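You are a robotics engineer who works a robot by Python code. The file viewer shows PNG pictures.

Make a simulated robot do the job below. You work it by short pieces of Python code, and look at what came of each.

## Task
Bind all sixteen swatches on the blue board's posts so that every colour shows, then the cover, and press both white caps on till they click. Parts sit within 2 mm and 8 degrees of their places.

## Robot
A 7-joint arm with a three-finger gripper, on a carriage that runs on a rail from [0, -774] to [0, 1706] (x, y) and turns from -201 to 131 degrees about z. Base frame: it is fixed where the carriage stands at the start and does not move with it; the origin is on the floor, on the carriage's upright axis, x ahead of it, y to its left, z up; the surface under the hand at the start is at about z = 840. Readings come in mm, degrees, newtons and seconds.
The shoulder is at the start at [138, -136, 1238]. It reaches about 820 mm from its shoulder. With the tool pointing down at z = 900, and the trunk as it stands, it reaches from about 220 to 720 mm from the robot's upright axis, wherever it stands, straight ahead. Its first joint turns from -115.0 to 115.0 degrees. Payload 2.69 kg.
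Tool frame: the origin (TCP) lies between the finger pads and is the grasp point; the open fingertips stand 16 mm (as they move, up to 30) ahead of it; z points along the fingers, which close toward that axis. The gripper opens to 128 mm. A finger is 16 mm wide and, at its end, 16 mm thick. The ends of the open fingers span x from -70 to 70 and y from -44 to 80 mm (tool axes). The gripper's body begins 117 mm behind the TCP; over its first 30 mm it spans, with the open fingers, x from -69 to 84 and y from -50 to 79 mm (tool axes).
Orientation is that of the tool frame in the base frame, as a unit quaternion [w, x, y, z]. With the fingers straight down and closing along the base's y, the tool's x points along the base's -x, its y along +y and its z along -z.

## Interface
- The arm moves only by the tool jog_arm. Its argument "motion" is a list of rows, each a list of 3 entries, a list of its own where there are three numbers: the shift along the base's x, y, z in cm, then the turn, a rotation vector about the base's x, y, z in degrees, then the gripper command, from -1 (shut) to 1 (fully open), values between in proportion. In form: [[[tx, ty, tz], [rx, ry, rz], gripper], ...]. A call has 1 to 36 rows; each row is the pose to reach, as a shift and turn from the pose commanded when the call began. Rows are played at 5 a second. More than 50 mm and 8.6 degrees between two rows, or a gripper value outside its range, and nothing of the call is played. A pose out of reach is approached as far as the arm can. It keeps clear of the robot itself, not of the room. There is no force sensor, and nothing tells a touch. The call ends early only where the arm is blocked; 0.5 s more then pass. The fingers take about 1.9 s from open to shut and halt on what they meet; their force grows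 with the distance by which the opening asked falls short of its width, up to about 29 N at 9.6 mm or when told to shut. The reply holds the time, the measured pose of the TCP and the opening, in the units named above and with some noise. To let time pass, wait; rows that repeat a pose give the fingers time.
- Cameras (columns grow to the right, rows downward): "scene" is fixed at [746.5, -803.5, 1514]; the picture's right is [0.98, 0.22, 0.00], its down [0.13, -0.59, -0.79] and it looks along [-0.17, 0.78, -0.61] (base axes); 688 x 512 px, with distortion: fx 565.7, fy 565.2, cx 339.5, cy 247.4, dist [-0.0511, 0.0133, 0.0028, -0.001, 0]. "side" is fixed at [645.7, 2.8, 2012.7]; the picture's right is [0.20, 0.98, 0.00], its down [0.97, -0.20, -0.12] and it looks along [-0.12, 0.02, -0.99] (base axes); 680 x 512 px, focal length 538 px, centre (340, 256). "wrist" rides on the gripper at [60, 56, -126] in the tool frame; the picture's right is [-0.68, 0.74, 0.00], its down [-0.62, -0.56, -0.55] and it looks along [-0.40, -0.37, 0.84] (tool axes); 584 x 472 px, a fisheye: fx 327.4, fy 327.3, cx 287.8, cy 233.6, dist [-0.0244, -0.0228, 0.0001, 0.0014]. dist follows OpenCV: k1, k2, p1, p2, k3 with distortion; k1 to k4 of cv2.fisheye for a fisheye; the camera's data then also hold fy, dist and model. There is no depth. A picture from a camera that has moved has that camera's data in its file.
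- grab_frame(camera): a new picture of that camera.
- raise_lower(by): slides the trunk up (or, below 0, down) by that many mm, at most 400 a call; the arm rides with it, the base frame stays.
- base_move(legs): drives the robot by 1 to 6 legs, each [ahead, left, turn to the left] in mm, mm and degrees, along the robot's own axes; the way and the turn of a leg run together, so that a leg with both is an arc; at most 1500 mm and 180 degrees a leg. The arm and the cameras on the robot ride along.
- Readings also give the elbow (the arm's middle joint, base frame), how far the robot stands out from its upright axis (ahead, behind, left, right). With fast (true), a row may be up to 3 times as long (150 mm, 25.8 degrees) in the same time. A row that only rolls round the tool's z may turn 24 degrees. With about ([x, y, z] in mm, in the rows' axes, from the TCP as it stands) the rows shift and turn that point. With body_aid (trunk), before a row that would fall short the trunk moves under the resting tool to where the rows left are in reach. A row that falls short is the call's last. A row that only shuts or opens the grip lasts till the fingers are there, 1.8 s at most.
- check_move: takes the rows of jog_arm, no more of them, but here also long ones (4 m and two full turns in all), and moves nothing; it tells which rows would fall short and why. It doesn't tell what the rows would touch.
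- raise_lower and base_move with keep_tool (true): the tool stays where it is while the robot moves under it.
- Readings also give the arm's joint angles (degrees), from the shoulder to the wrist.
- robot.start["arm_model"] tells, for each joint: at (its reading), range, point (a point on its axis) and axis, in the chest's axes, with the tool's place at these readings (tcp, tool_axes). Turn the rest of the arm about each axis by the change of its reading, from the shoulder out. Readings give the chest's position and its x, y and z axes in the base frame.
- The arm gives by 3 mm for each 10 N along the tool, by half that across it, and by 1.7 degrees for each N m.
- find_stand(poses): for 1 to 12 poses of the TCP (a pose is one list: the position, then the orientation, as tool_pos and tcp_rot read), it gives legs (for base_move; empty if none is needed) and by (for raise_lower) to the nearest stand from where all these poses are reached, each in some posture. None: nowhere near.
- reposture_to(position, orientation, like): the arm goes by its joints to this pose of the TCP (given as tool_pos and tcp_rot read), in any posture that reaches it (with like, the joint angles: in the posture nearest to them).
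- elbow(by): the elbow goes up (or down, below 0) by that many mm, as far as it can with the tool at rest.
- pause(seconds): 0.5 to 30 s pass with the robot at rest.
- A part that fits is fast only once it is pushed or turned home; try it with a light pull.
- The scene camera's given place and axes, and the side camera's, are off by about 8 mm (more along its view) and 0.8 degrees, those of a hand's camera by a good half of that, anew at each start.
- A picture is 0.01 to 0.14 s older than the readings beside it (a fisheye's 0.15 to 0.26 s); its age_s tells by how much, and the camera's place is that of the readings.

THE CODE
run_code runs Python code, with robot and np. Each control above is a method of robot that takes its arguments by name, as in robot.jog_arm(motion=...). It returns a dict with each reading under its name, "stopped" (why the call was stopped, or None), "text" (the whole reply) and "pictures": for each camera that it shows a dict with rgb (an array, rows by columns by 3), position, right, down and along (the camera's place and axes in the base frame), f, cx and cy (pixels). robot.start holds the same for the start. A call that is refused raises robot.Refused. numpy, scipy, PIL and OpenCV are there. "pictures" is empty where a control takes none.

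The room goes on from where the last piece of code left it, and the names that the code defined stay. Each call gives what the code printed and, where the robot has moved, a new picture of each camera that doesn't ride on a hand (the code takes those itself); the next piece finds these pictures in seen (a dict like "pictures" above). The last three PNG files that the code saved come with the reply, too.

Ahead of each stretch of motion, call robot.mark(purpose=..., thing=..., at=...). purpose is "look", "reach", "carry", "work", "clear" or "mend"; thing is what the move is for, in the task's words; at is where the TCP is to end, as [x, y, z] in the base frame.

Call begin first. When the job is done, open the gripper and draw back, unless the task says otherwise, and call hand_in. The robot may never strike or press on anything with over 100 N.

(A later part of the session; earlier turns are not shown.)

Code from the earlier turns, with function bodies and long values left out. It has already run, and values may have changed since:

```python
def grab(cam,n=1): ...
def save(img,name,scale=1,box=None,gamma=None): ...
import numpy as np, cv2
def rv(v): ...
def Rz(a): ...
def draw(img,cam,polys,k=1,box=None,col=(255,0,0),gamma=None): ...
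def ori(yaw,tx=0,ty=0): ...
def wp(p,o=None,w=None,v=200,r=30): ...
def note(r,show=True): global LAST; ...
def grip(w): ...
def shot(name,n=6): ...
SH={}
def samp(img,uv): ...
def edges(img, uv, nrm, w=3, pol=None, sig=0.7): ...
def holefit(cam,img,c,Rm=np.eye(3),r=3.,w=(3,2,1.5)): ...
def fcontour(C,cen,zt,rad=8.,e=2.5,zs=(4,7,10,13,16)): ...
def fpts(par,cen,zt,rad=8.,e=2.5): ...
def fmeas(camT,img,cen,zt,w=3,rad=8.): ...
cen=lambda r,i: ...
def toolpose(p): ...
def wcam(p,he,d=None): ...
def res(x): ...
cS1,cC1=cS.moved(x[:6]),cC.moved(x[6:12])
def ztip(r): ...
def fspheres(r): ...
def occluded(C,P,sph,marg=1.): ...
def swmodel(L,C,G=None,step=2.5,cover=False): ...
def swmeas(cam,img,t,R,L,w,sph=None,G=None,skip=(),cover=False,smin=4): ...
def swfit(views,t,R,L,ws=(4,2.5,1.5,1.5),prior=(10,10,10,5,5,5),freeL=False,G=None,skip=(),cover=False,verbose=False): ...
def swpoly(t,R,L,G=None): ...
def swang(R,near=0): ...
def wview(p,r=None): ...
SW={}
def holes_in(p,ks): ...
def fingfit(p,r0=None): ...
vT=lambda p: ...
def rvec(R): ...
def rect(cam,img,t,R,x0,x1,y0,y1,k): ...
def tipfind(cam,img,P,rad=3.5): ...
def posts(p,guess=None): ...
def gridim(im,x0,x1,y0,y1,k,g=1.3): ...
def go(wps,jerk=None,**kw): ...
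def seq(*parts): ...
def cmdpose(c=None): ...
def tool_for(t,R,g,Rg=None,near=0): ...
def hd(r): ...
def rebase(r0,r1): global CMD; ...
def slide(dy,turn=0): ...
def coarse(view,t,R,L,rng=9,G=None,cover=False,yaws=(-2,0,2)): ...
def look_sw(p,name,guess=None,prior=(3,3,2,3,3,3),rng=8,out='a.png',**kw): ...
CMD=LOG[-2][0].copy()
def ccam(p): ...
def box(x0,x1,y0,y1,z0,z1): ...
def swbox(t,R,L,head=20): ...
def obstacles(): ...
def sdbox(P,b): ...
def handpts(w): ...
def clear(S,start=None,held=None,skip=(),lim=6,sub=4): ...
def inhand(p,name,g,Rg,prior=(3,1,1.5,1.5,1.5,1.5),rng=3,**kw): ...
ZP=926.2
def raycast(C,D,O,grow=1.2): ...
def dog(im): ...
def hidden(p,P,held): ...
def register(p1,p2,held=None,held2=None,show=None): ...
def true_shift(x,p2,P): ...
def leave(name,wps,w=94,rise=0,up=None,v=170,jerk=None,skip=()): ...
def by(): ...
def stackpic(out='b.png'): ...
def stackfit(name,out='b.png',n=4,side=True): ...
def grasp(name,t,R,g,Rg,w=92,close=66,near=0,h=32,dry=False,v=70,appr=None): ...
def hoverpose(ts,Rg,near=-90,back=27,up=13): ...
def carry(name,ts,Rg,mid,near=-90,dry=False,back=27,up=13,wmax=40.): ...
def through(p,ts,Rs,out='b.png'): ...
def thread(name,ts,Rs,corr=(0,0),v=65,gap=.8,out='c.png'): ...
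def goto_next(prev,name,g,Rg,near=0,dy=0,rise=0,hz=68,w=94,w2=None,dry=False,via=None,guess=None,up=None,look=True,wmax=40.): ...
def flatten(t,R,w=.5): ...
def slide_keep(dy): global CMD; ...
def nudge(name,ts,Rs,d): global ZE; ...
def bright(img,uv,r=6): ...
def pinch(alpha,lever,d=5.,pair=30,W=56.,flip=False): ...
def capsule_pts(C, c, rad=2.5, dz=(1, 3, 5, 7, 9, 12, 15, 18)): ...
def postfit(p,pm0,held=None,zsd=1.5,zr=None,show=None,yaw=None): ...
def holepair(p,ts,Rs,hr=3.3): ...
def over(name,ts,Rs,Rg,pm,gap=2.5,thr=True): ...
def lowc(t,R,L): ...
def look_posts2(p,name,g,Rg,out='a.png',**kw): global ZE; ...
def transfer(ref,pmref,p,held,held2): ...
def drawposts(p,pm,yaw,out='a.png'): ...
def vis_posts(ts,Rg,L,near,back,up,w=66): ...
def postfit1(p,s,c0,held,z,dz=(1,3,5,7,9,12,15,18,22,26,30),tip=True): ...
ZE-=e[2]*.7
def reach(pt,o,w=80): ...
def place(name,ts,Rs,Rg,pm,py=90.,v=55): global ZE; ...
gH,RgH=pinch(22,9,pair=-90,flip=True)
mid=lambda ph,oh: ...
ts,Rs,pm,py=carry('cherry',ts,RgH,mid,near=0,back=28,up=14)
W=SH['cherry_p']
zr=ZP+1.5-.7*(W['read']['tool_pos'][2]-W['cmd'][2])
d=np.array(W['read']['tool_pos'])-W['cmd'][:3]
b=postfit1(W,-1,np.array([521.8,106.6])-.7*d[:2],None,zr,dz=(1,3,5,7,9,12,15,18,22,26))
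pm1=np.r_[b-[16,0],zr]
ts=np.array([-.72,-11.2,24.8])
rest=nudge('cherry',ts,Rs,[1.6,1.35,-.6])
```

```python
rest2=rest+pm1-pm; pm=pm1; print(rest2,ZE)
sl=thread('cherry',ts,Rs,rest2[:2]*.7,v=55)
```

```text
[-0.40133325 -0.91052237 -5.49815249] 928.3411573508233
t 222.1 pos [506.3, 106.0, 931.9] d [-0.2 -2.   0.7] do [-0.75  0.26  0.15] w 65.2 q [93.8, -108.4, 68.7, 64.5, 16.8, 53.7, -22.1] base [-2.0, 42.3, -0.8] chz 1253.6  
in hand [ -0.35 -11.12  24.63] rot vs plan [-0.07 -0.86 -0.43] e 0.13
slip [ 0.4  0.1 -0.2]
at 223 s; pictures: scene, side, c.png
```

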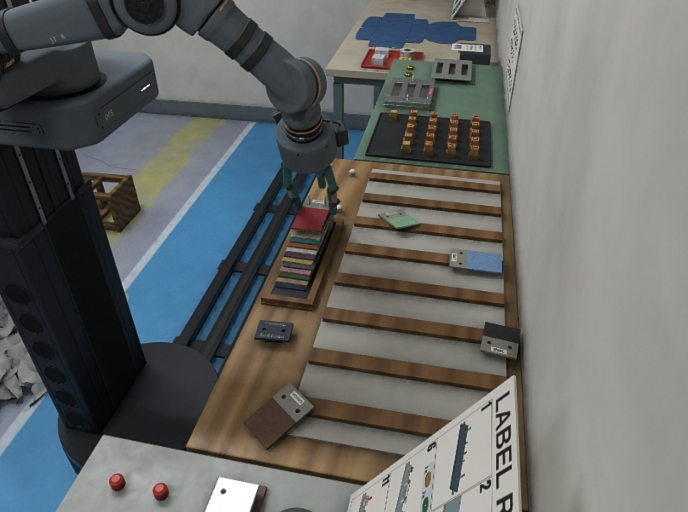

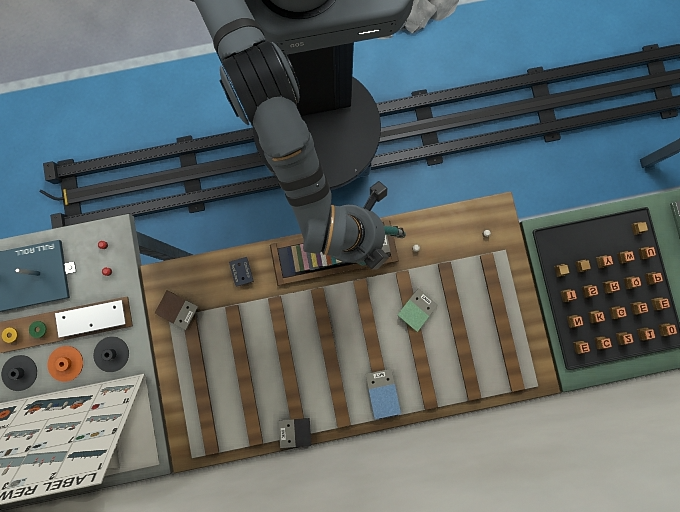

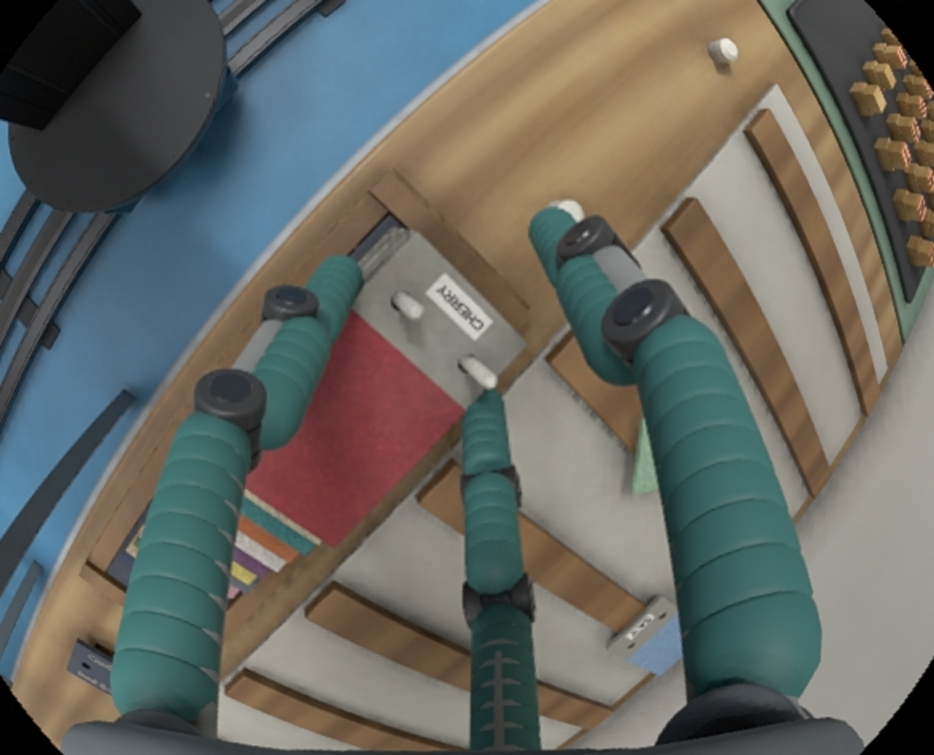

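```python
gS,RgS=pinch(22,9); pt,oo=tool_for(*SW['sky'],gS,RgS,0); r_=reach(pt+[4,0,0],oo); print(pt,oo,r_[:200])
if 'every row' in r_:
    t,R,e=goto_next('cherry','sky',gS,RgS,near=0,w=80,hz=45,up=982)
    o=stackfit('cherry',side=False)
```

```text
[812.37098289  53.22597107 885.35920349] [ 29.55        -0.17278582 -21.99932147] every row is in reach
clearance: {'stack': (5.8, 'f2', 0)}
14 rows; target [812.4  53.2 885.4] [ 29.6  -0.2 -22. ]
t 225.8 pos [506.3, 105.9, 931.9] d [-0.2 -2.1  0.7] do [-0.17  0.37  0.38] w 79.7 q [93.5, -108.1, 68.7, 64.4, 16.6, 54.0, -22.6] base [-2.0, 42.3, -0.8] chz 1253.6  
t 228.8 pos [796.5, 55.2, 925.3] d [ 1.   1.8 -1.8] do [-0.18  0.11  0.41] w 79.7 q [35.5, -47.8, 83.7, 30.2, -19.8, 52.5, -28.2] base [-2.0, 42.4, -0.8] chz 1253.5  
sky seen [795.59  51.91 856.36] [180.1   -0.59  -0.95] moved [ 2.3 -1.5 -0.9] e 0.36
cherry on stack [502.5 106.2 895.9] [89.98 -0.11 -0.  ] expected z 896.2 e 0.14
at 229 s; pictures: scene, side, a.png, b.png
```

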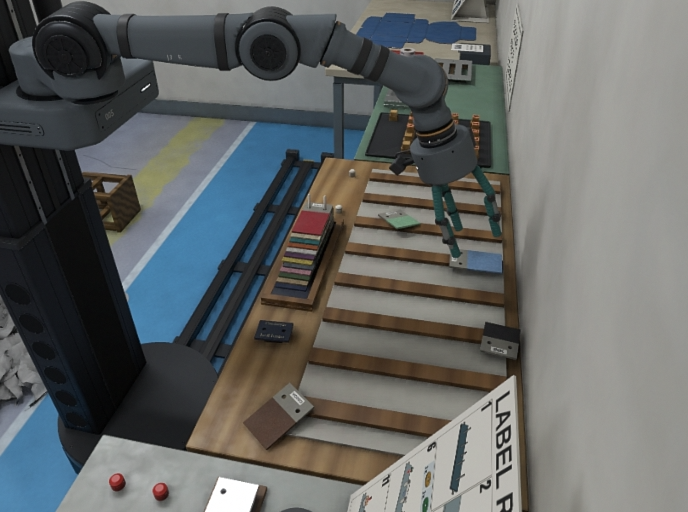

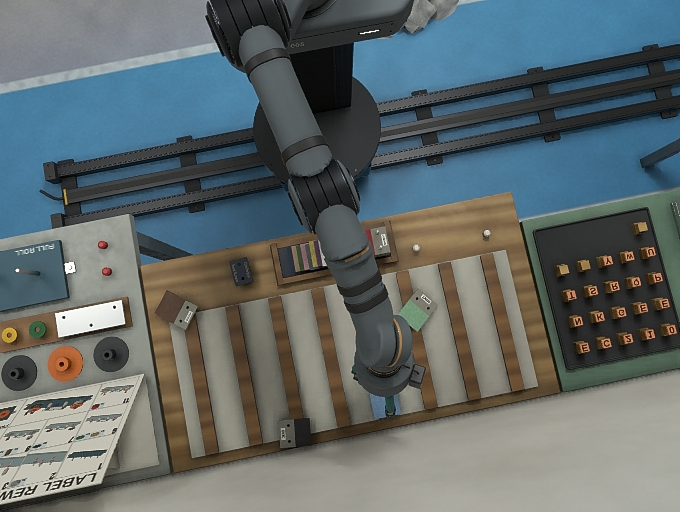

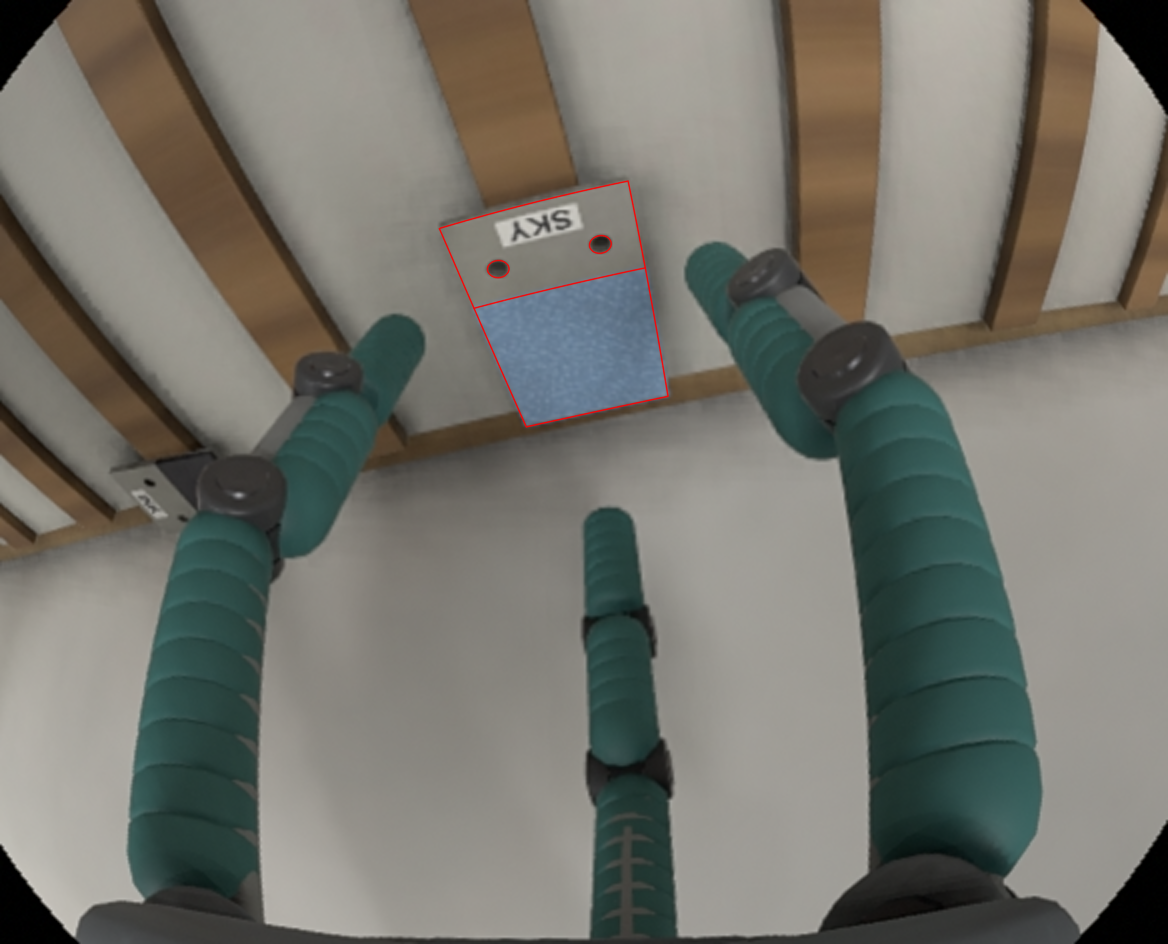

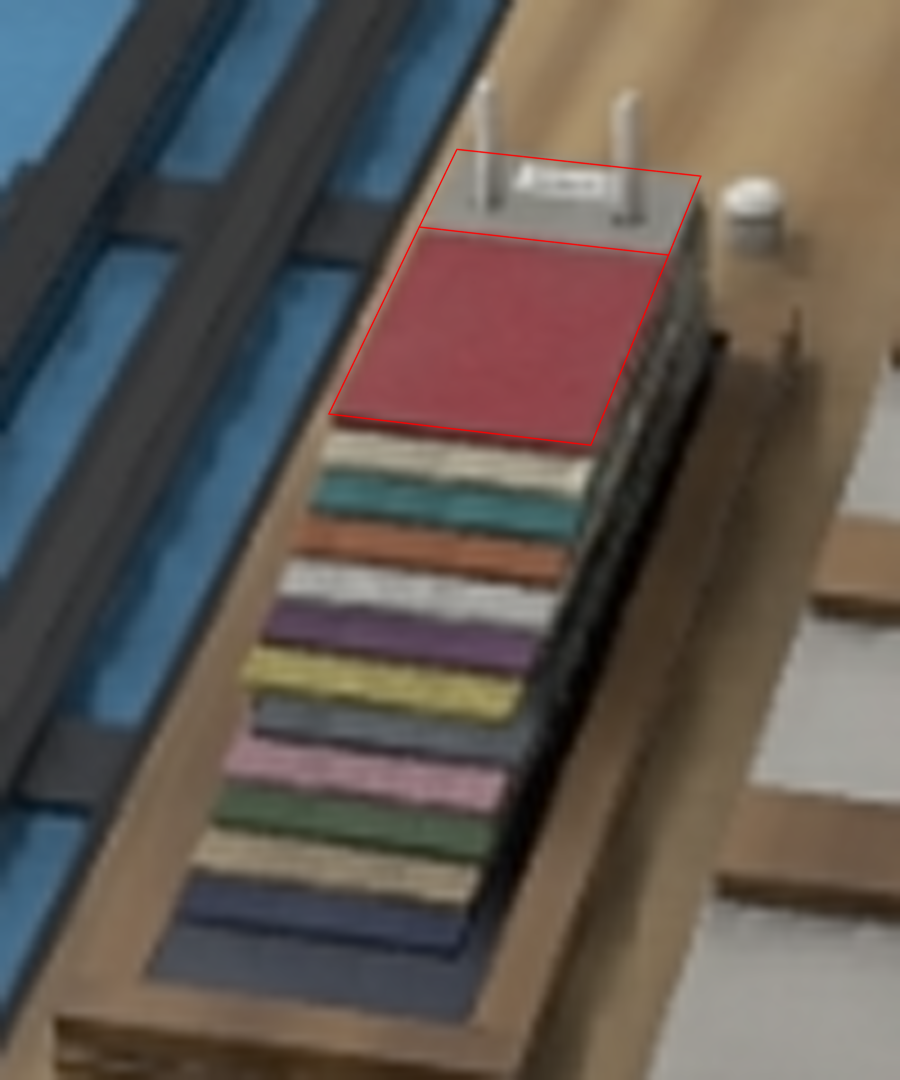

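```python
tS,RS=np.array([795,52.2,857.4]),Rz(180.1)
ts,Rs=grasp('sky',tS,RS,gS,RgS,w=80,close=52,near=0,h=20,v=55); print(gS)
p1=CMD[:3].copy()
mid=lambda ph,oh:[wp(p1+[-12,0,55],v=130,r=40),wp(ph+[30,-18,6],oh+[10,0,0],v=220,r=35)]
S=carry('sky',ts,RgS,mid,near=-60,dry=True,back=19,up=15)
```

```text
clearance: {'sky': (5.6, 'f2', 3), 'mat': (5.0, 'f1', 3)}
grasp at [814.1  52.2 885.5] [ 30.1   0.  -22. ]
t 230.8 pos [814.4, 51.7, 885.5] d [ 0.3 -0.5  0. ] do [-0.36  0.23 -0.11] w 66.5 q [24.8, -34.0, 90.6, 25.1, -17.2, 49.5, -31.7] base [-2.0, 42.3, -0.8] chz 1253.5  
in hand [24.31 13.84 19.26] rot vs plan [ 0.65  0.43 -0.39] e 0.42
[24.40464021 14.0900256  18.87734609]
clearance: {}
17 rows
every row is in reach
at 231 s; pictures: scene, side, c.png
```

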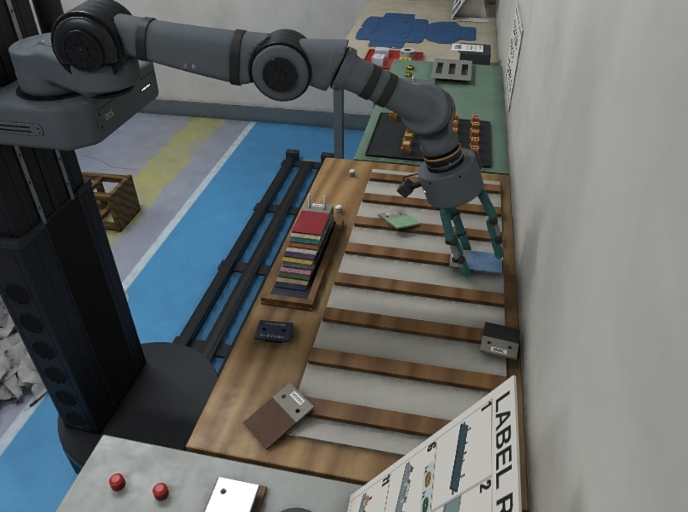

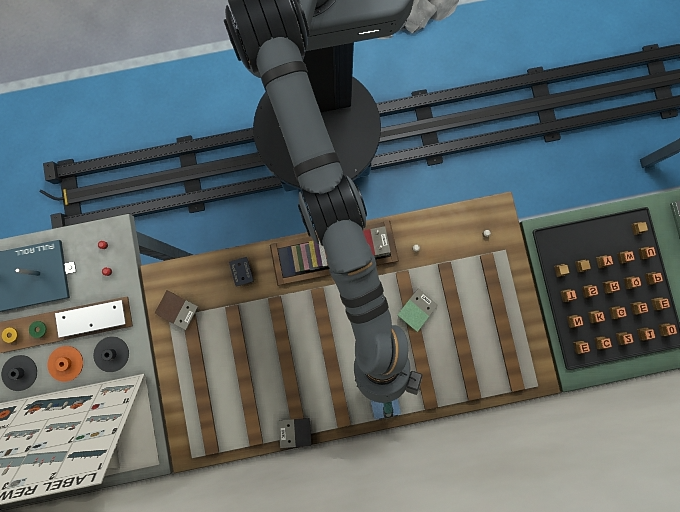

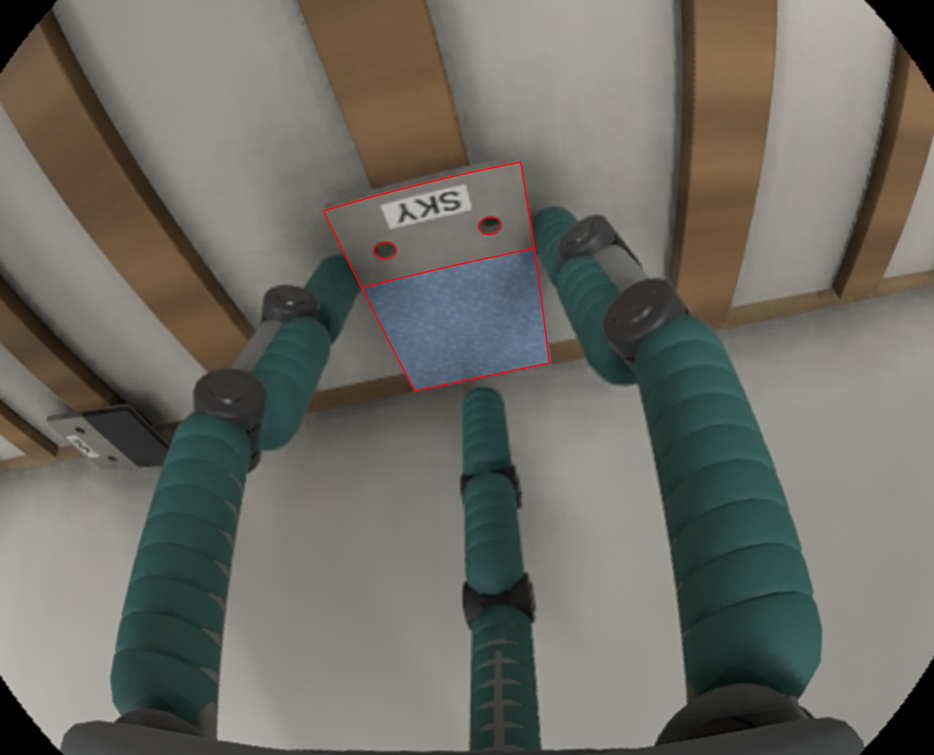

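```python
ts,Rs,pm,py=carry('sky',ts,RgS,mid,near=-60,back=19,up=15)
W=SH['sky_p']; zr=ZP+1.5-.7*(W['read']['tool_pos'][2]-W['cmd'][2])
for dy in (-2,-1,1): postfit(W,np.r_[pm[:2]+[0,dy],zr],(ts,Rs,95),zr=zr)
```

```text
clearance: {}
17 rows
t 234.7 pos [505.0, 68.0, 968.4] d [-1.  -0.6 -1.1] do [-0.55  0.09 -0.03] w 66.5 q [76.8, -112.0, 69.6, 51.3, -44.0, 86.7, 77.6] base [-2.0, 42.3, -0.8] chz 1251.1  
in hand [24.41 13.89 18.82] rot vs plan [ 0.41  0.26 -0.45] e 0.32
by holes [24.55 14.01 18.64] [-0.33  3.28  3.28]
postfit [505.8  106.37 927.98   2.55  89.97] sd [0.05 0.18 0.34 0.04 0.22] n [24, 27] e 0.22
z prior 928.5 | holes [505.81  87.69 941.61] [90.24  0.02  0.62]
postfit [505.8  106.37 927.98   2.55  89.97] sd [0.05 0.18 0.34 0.04 0.22] n [24, 27] e 0.22
postfit [505.8  106.37 927.98   2.55  89.97] sd [0.05 0.18 0.34 0.04 0.22] n [24, 27] e 0.22
postfit [505.23 106.59 929.29   1.89  89.76] sd [0.06 0.2  0.4  0.05 0.27] n [25, 25] e 0.42
at 235 s; pictures: scene, side, a.png
```

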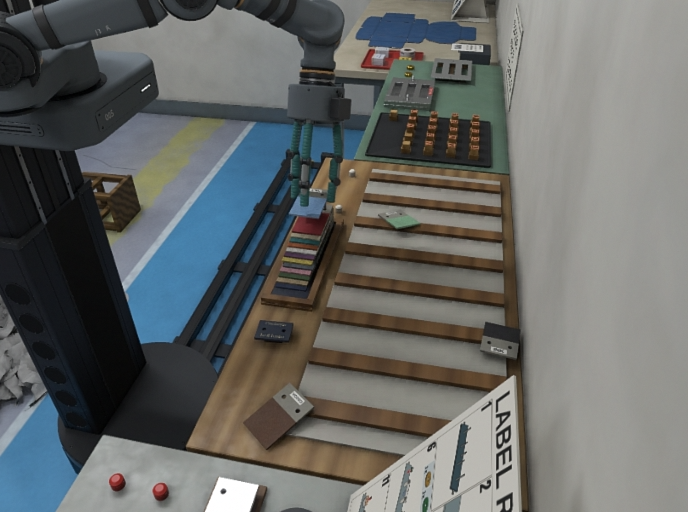

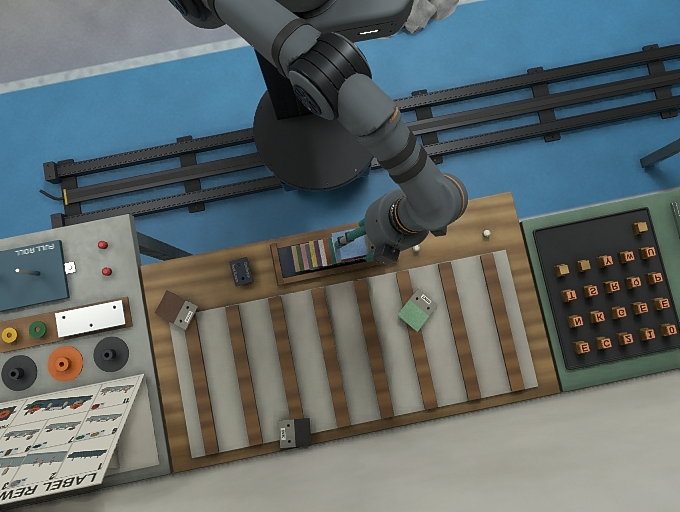

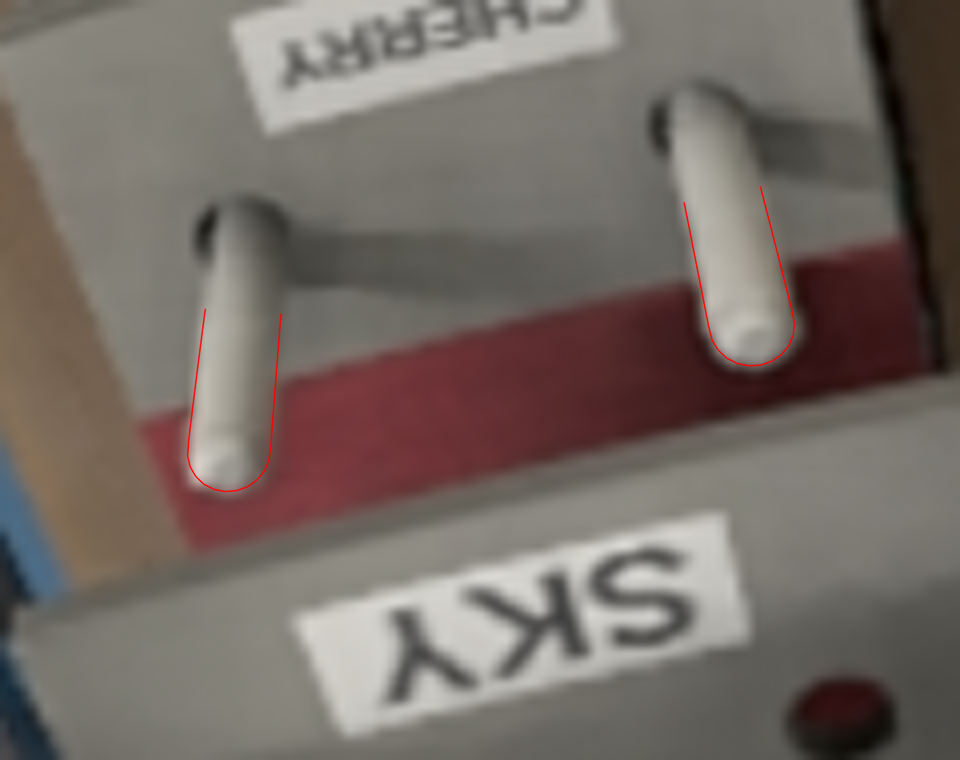

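```python
e,sl=place('sky',ts,Rs,RgS,pm,py)
```

```text
step [-0.1 18.7 -7.1]
t 235.9 pos [504.9, 85.8, 961.7] d [-1.  -1.5 -0.7] do [-0.19 -0.11 -0.03] w 66.5 q [73.5, -110.9, 71.1, 49.9, -43.7, 87.3, 79.1] base [-2.0, 42.3, -0.8] chz 1251.1  
hand off by [-1.85 -0.76  0.22] turn [-0.05  0.16 -0.06] 12100
error large, not threaded
at 236 s; pictures: scene, side, b.png
```

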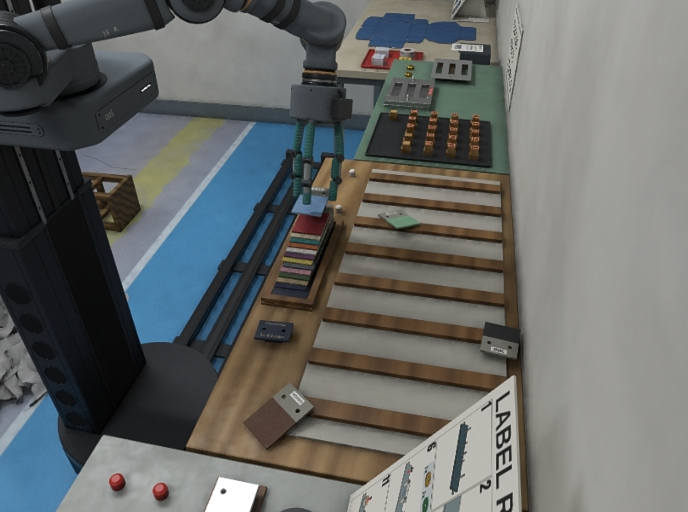

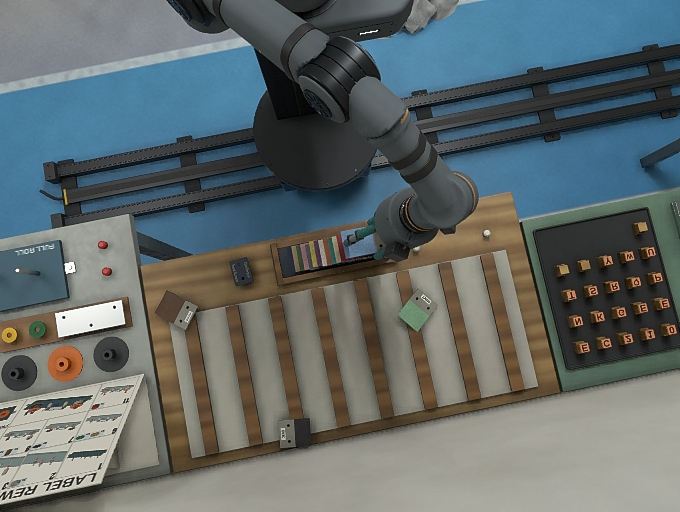

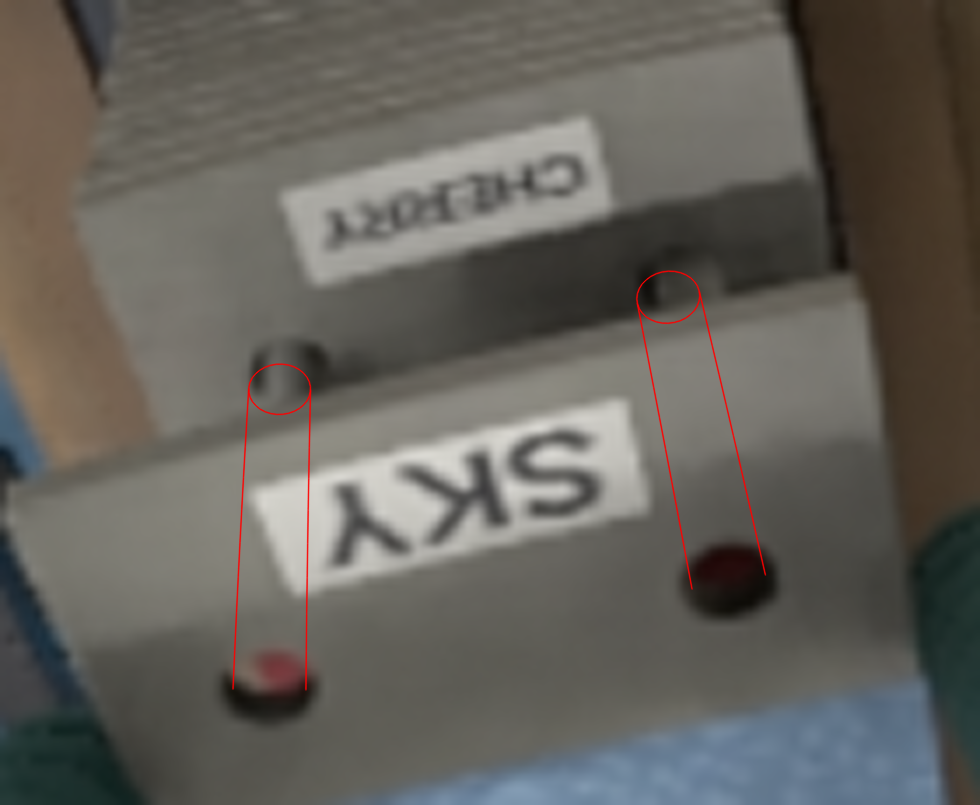

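```python
ZE-=e[2]*.7
sl=thread('sky',ts,Rs,(-e[0]*.85,-e[1]),v=55)
```

```text
t 237.2 pos [506.1, 87.3, 933.6] d [-1.3 -0.7 -1.1] do [-0.19  0.04  0.01] w 66.5 q [72.2, -109.6, 75.0, 48.3, -42.8, 84.5, 80.9] base [-2.0, 42.3, -0.8] chz 1251.1  
in hand [24.22 13.79 18.89] rot vs plan [ 0.19 -1.    0.07] e 0.29
slip [-0.3 -0.2  0.2]
at 237 s; pictures: scene, side, c.png
```

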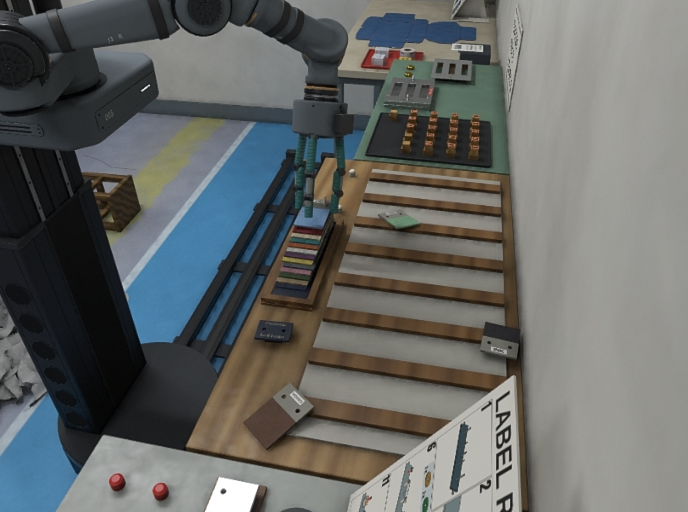

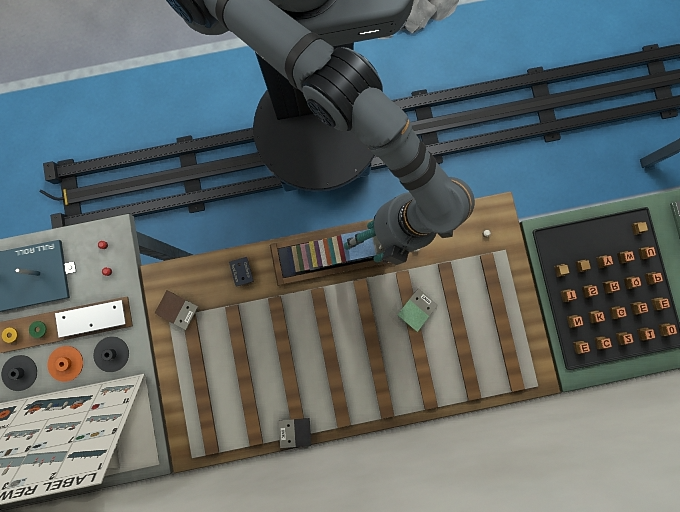

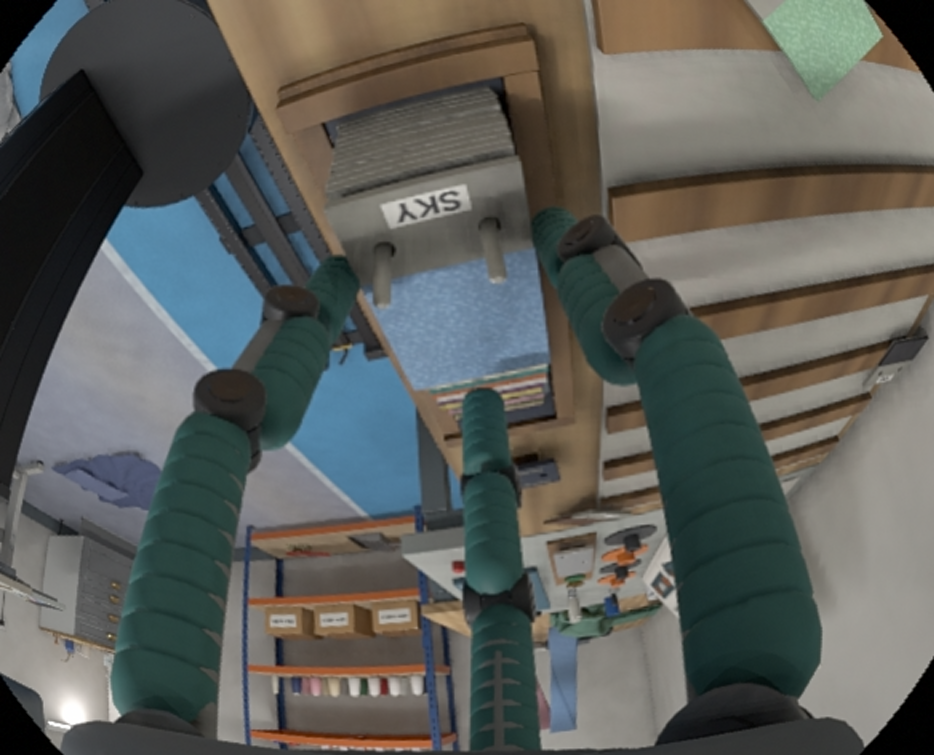

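```python
S_=grab('side',4); C_=grab('scene',4)
R0=rv([10,-7,0])@Rz(53)
o=swfit([(cS1,S_['avg'],None),(cC1,C_['avg'],None)],[573,-330,856.5],R0,85,ws=(3,2,1.5,1.2),prior=(4,4,2,3,3,3)); print(o[0].round(1),swang(o[1],53),o[3],lowc(o[0],o[1],85))
SW['cocoa']=(o[0],o[1])
save(draw(C_['avg'],cC1,swpoly(o[0],o[1],85),10,(235,370,330,455)),'b.png')
gC_,RgC_=pinch(18,9)
goto_next('sky','cocoa',gC_,RgC_,near=-90,w=80,hz=45,up=982,dry=True)
SW['sky']=None; SW.pop('sky')
pt,oo=tool_for(*SW['cocoa'],gC_,RgC_,-90); a=-ori(*oo)[:,2]; clear(np.array([np.r_[pt,oo,80],np.r_[pt,oo,66]]),np.r_[pt+a*40,oo,80],lim=10); print(reach(pt,oo))
```

```text
[ 573.5 -330.7  857.4] [52.64 10.78 -8.13] 0.2602673500971974 [[563.6, -297.5, 858.3], [608.2, -331.5, 858.2], [513.5, -363.2, 838.4], [558.0, -397.2, 838.3]]
clearance: {'stack': (4.8, 'f2', 0)}
17 rows; target [ 557.2 -352.1  879. ] [-97.3  -3.5   2.8]
every row is in reach
clearance: {'cocoa': (-0.4, 'f1', 1), 'mat': (4.4, 'f1', 1), 'table': (8.9, 'f1', 1)}
every row is in reach
at 237 s; pictures: scene, side, b.png
```

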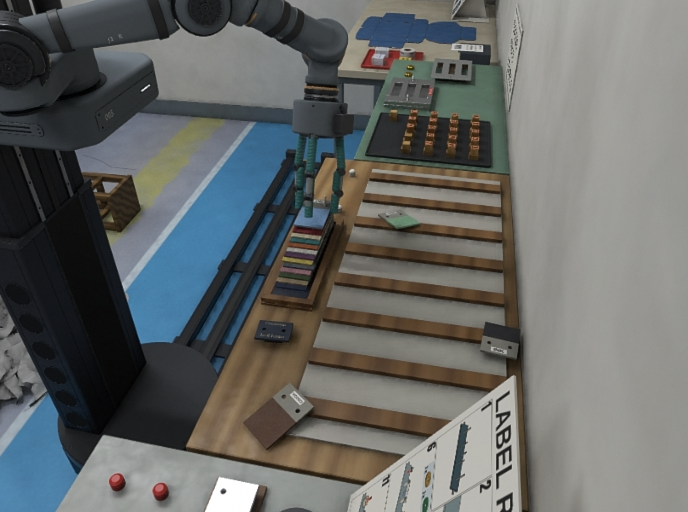

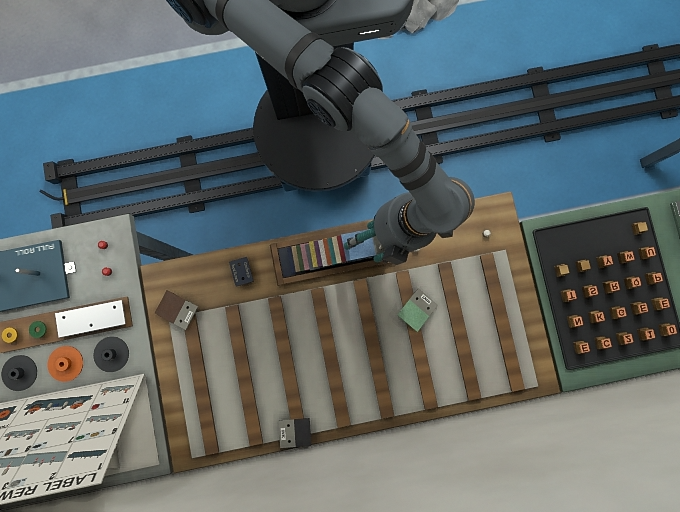

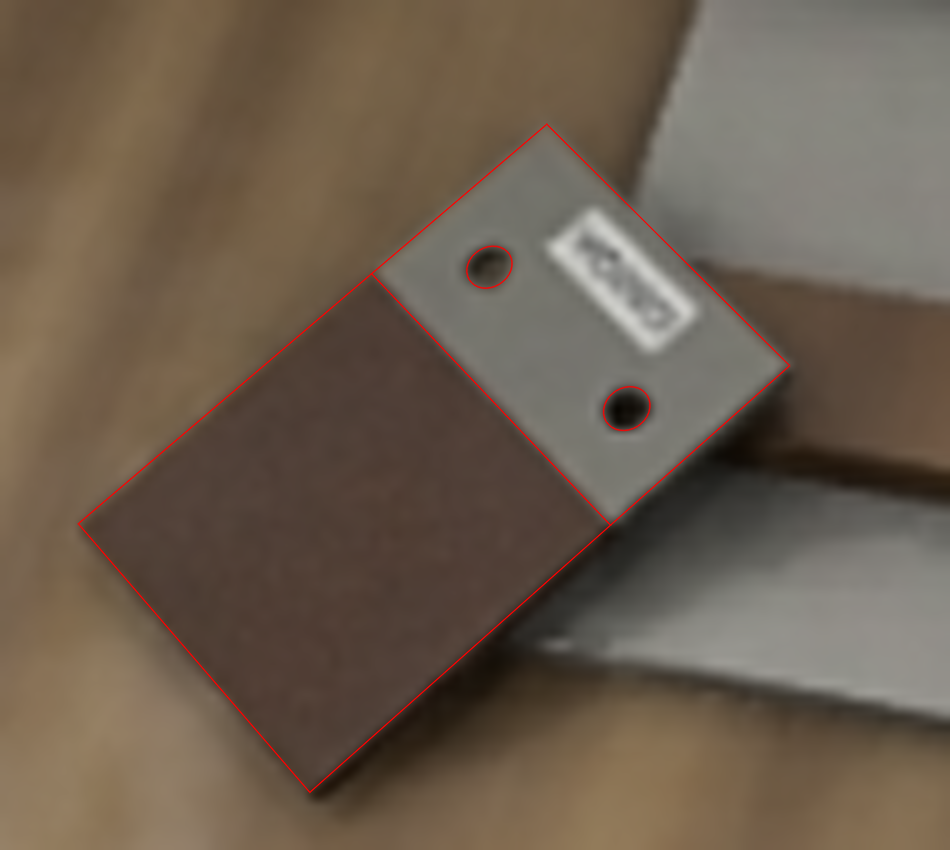

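```python
t,R,e=goto_next('sky','cocoa',gC_,RgC_,near=-90,w=80,hz=45,up=982)
print(lowc(t,R,85))
o=stackfit('sky',side=False)
```

```text
clearance: {'stack': (4.8, 'f2', 0)}
17 rows; target [ 557.2 -352.1  879. ] [-97.3  -3.5   2.8]
t 238.0 pos [506.3, 87.4, 933.8] d [-1.1 -0.6 -0.9] do [-0.19  0.14 -0.04] w 79.9 q [72.3, -109.7, 75.0, 48.3, -42.8, 84.4, 80.9] base [-2.0, 42.3, -0.8] chz 1251.2  
t 241.6 pos [558.5, -350.9, 922.8] d [-0.9 -1.6 -1.1] do [-0.45  0.14 -0.12] w 79.9 q [71.5, -46.2, 80.2, 33.6, -27.1, 79.5, 50.9] base [-2.0, 42.4, -0.8] chz 1250.3  
cocoa seen [ 573.61 -330.43  857.7 ] [52.92 10.63 -7.59] moved [0.1 0.3 0.3] e 0.27
[[563.5, -297.3, 858.5], [608.2, -331.0, 858.2], [513.6, -363.3, 839.3], [558.3, -397.0, 839.0]]
sky on stack [505.7 106.4 899.6] [91.09 -2.78 -0.05] expected z 900.2 e 0.36
at 242 s; pictures: scene, side, a.png, b.png
```

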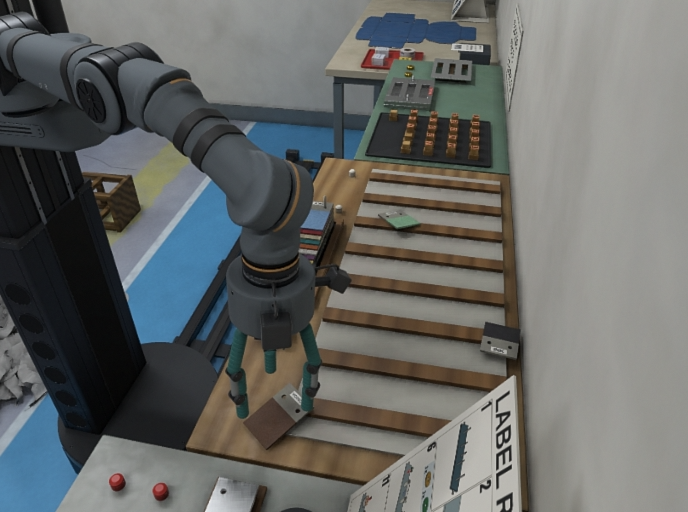

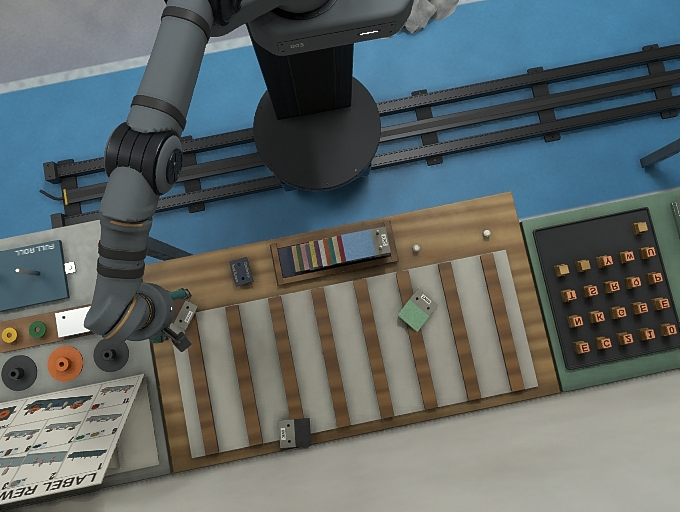

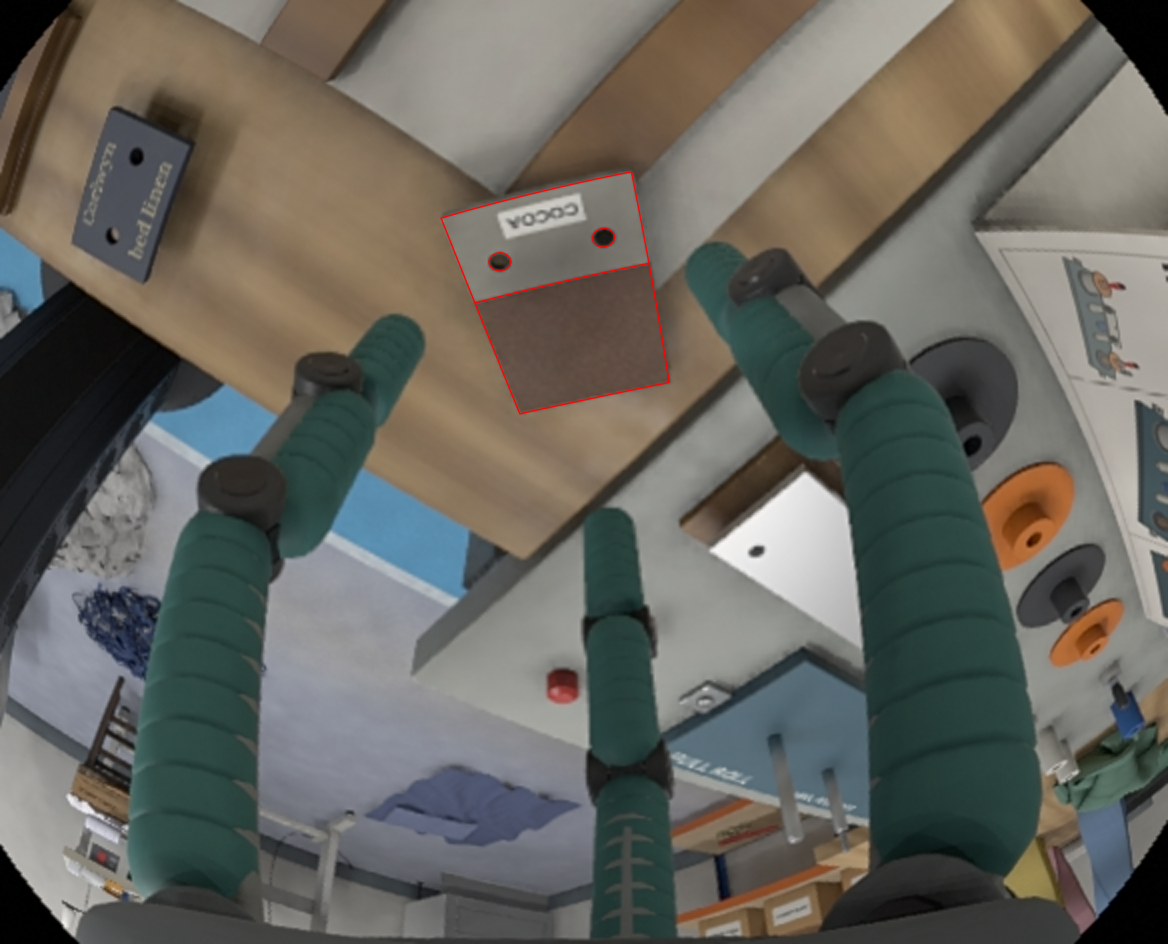

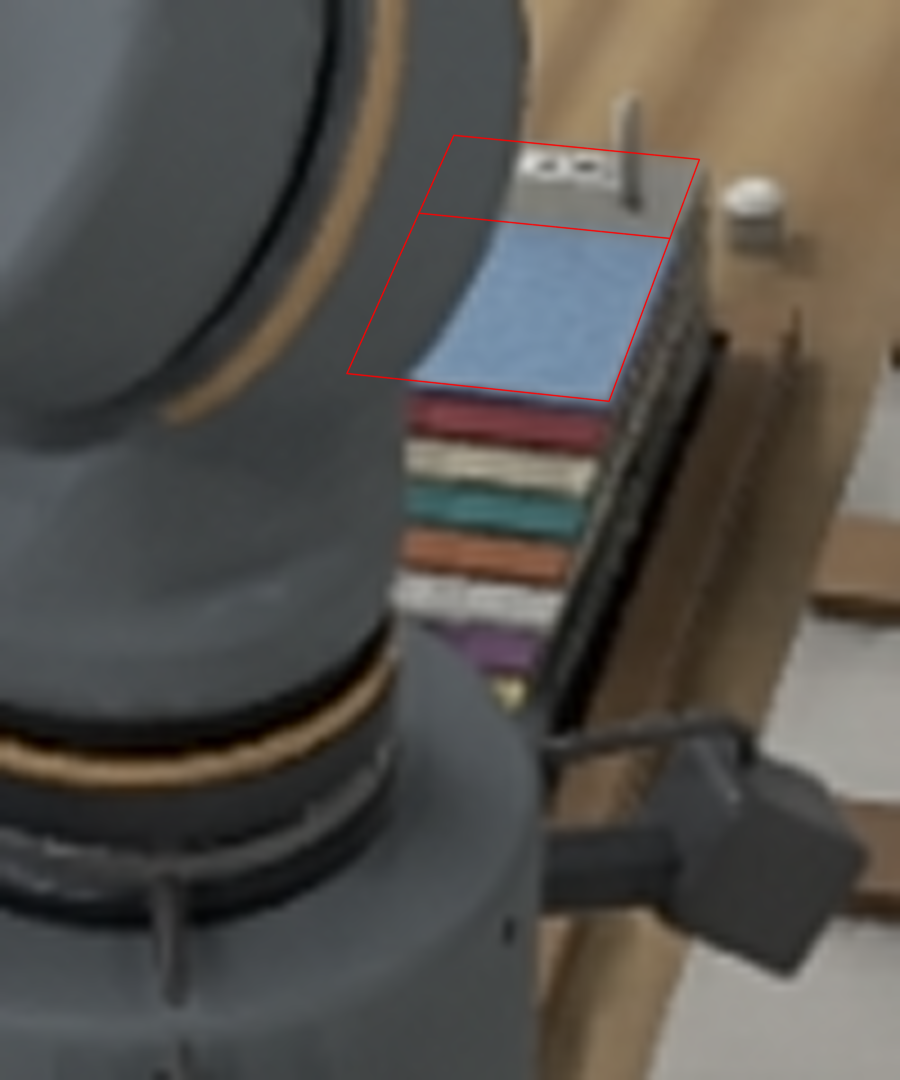

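```python
ts,Rs=grasp('cocoa',t+[0,0,-.2],R,gC_,RgC_,w=80,close=52,near=-90,h=20,v=55); print(gC_)
p1=CMD[:3].copy()
mid=lambda ph,oh:[wp(p1+[0,8,65],v=130,r=40),wp(ph+[4,-60,4],oh+[-4,0,0],v=220,r=35)]
S=carry('cocoa',ts,RgC_,mid,near=-60,dry=True,back=19,up=15)
```

```text
clearance: {'cocoa': (5.6, 'f2', 3), 'mat': (5.4, 'f1', 3)}
grasp at [ 557.6 -351.9  879.3] [-97.   -3.7   3.3]
t 243.4 pos [556.2, -352.1, 879.9] d [-1.4 -0.2  0.6] do [-0.44 -0.04 -0.17] w 66.4 q [70.0, -44.4, 87.4, 29.2, -26.7, 76.1, 52.0] base [-2.0, 42.3, -0.8] chz 1253.5  
in hand [23.63 13.39 20.09] rot vs plan [ 0.09  0.55 -0.16] e 0.31
[24.70431372 14.26304217 19.41990716]
clearance: {}
16 rows
every row is in reach
at 243 s; pictures: scene, side, c.png
```

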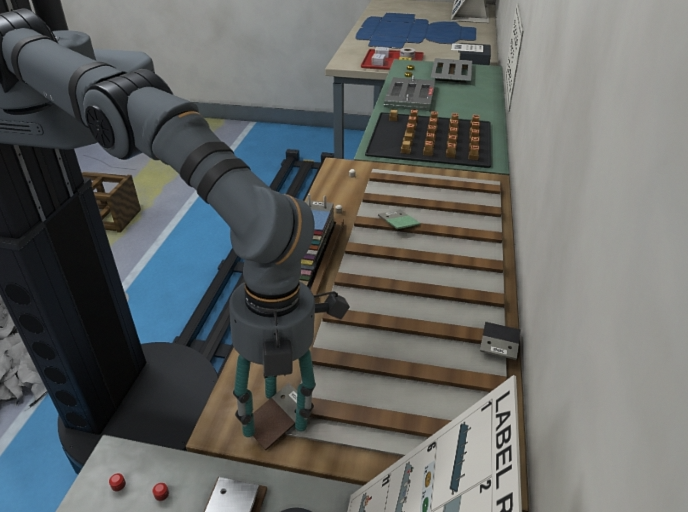

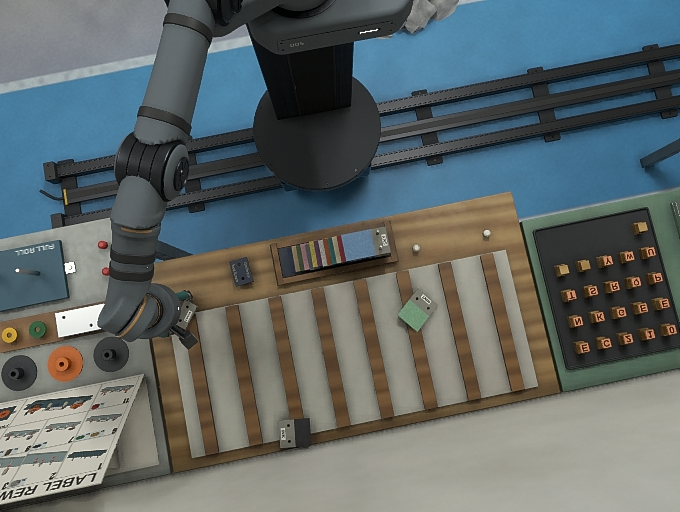

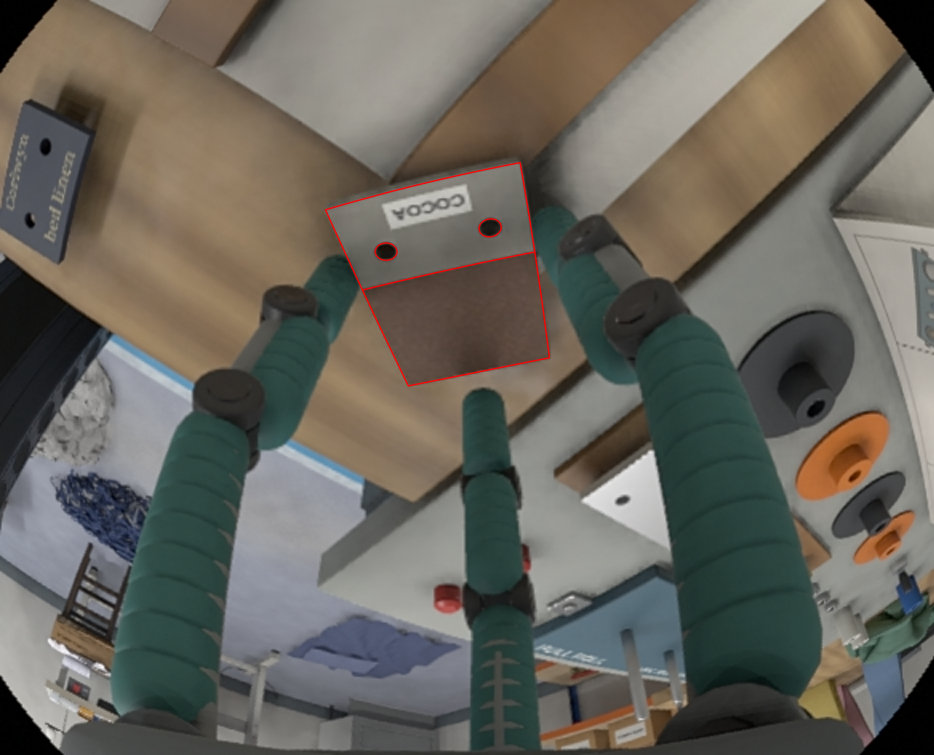

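```python
ts,Rs,pm,py=carry('cocoa',ts,RgC_,mid,near=-60,back=19,up=15)
W=SH['cocoa_p']; zr=ZP+1.5-.7*(W['read']['tool_pos'][2]-W['cmd'][2])
for dy in (-2,-1,1): postfit(W,np.r_[pm[:2]+[0,dy],zr],(ts,Rs,85),zr=zr)
```

```text
clearance: {}
16 rows
t 246.9 pos [506.1, 67.7, 968.5] d [ 0.1  0.  -0.2] do [-0.55 -0.04  0.14] w 66.4 q [81.0, -113.9, 69.2, 51.5, -40.0, 82.9, 75.9] base [-2.0, 42.3, -0.8] chz 1253.1  
in hand [23.53 13.33 20.07] rot vs plan [ 0.07  0.47 -0.33] e 0.32
by holes [23.66 13.46 19.69] [-0.05  3.28  3.25]
postfit [505.82 107.32 930.3    2.03  89.91] sd [0.06 0.19 0.44 0.05 0.25] n [22, 25] e 0.34
z prior 927.8 | holes [505.82  87.34 941.42] [90.22  0.37  0.38]
postfit [505.84 107.27 930.13   2.06  89.89] sd [0.06 0.2  0.46 0.06 0.25] n [20, 25] e 0.35
postfit [505.82 107.32 930.29   2.03  89.91] sd [0.06 0.19 0.44 0.05 0.25] n [22, 25] e 0.34
postfit [505.82 107.33 930.31   2.02  89.91] sd [0.06 0.19 0.44 0.05 0.25] n [22, 25] e 0.35
at 247 s; pictures: scene, side, a.png
```

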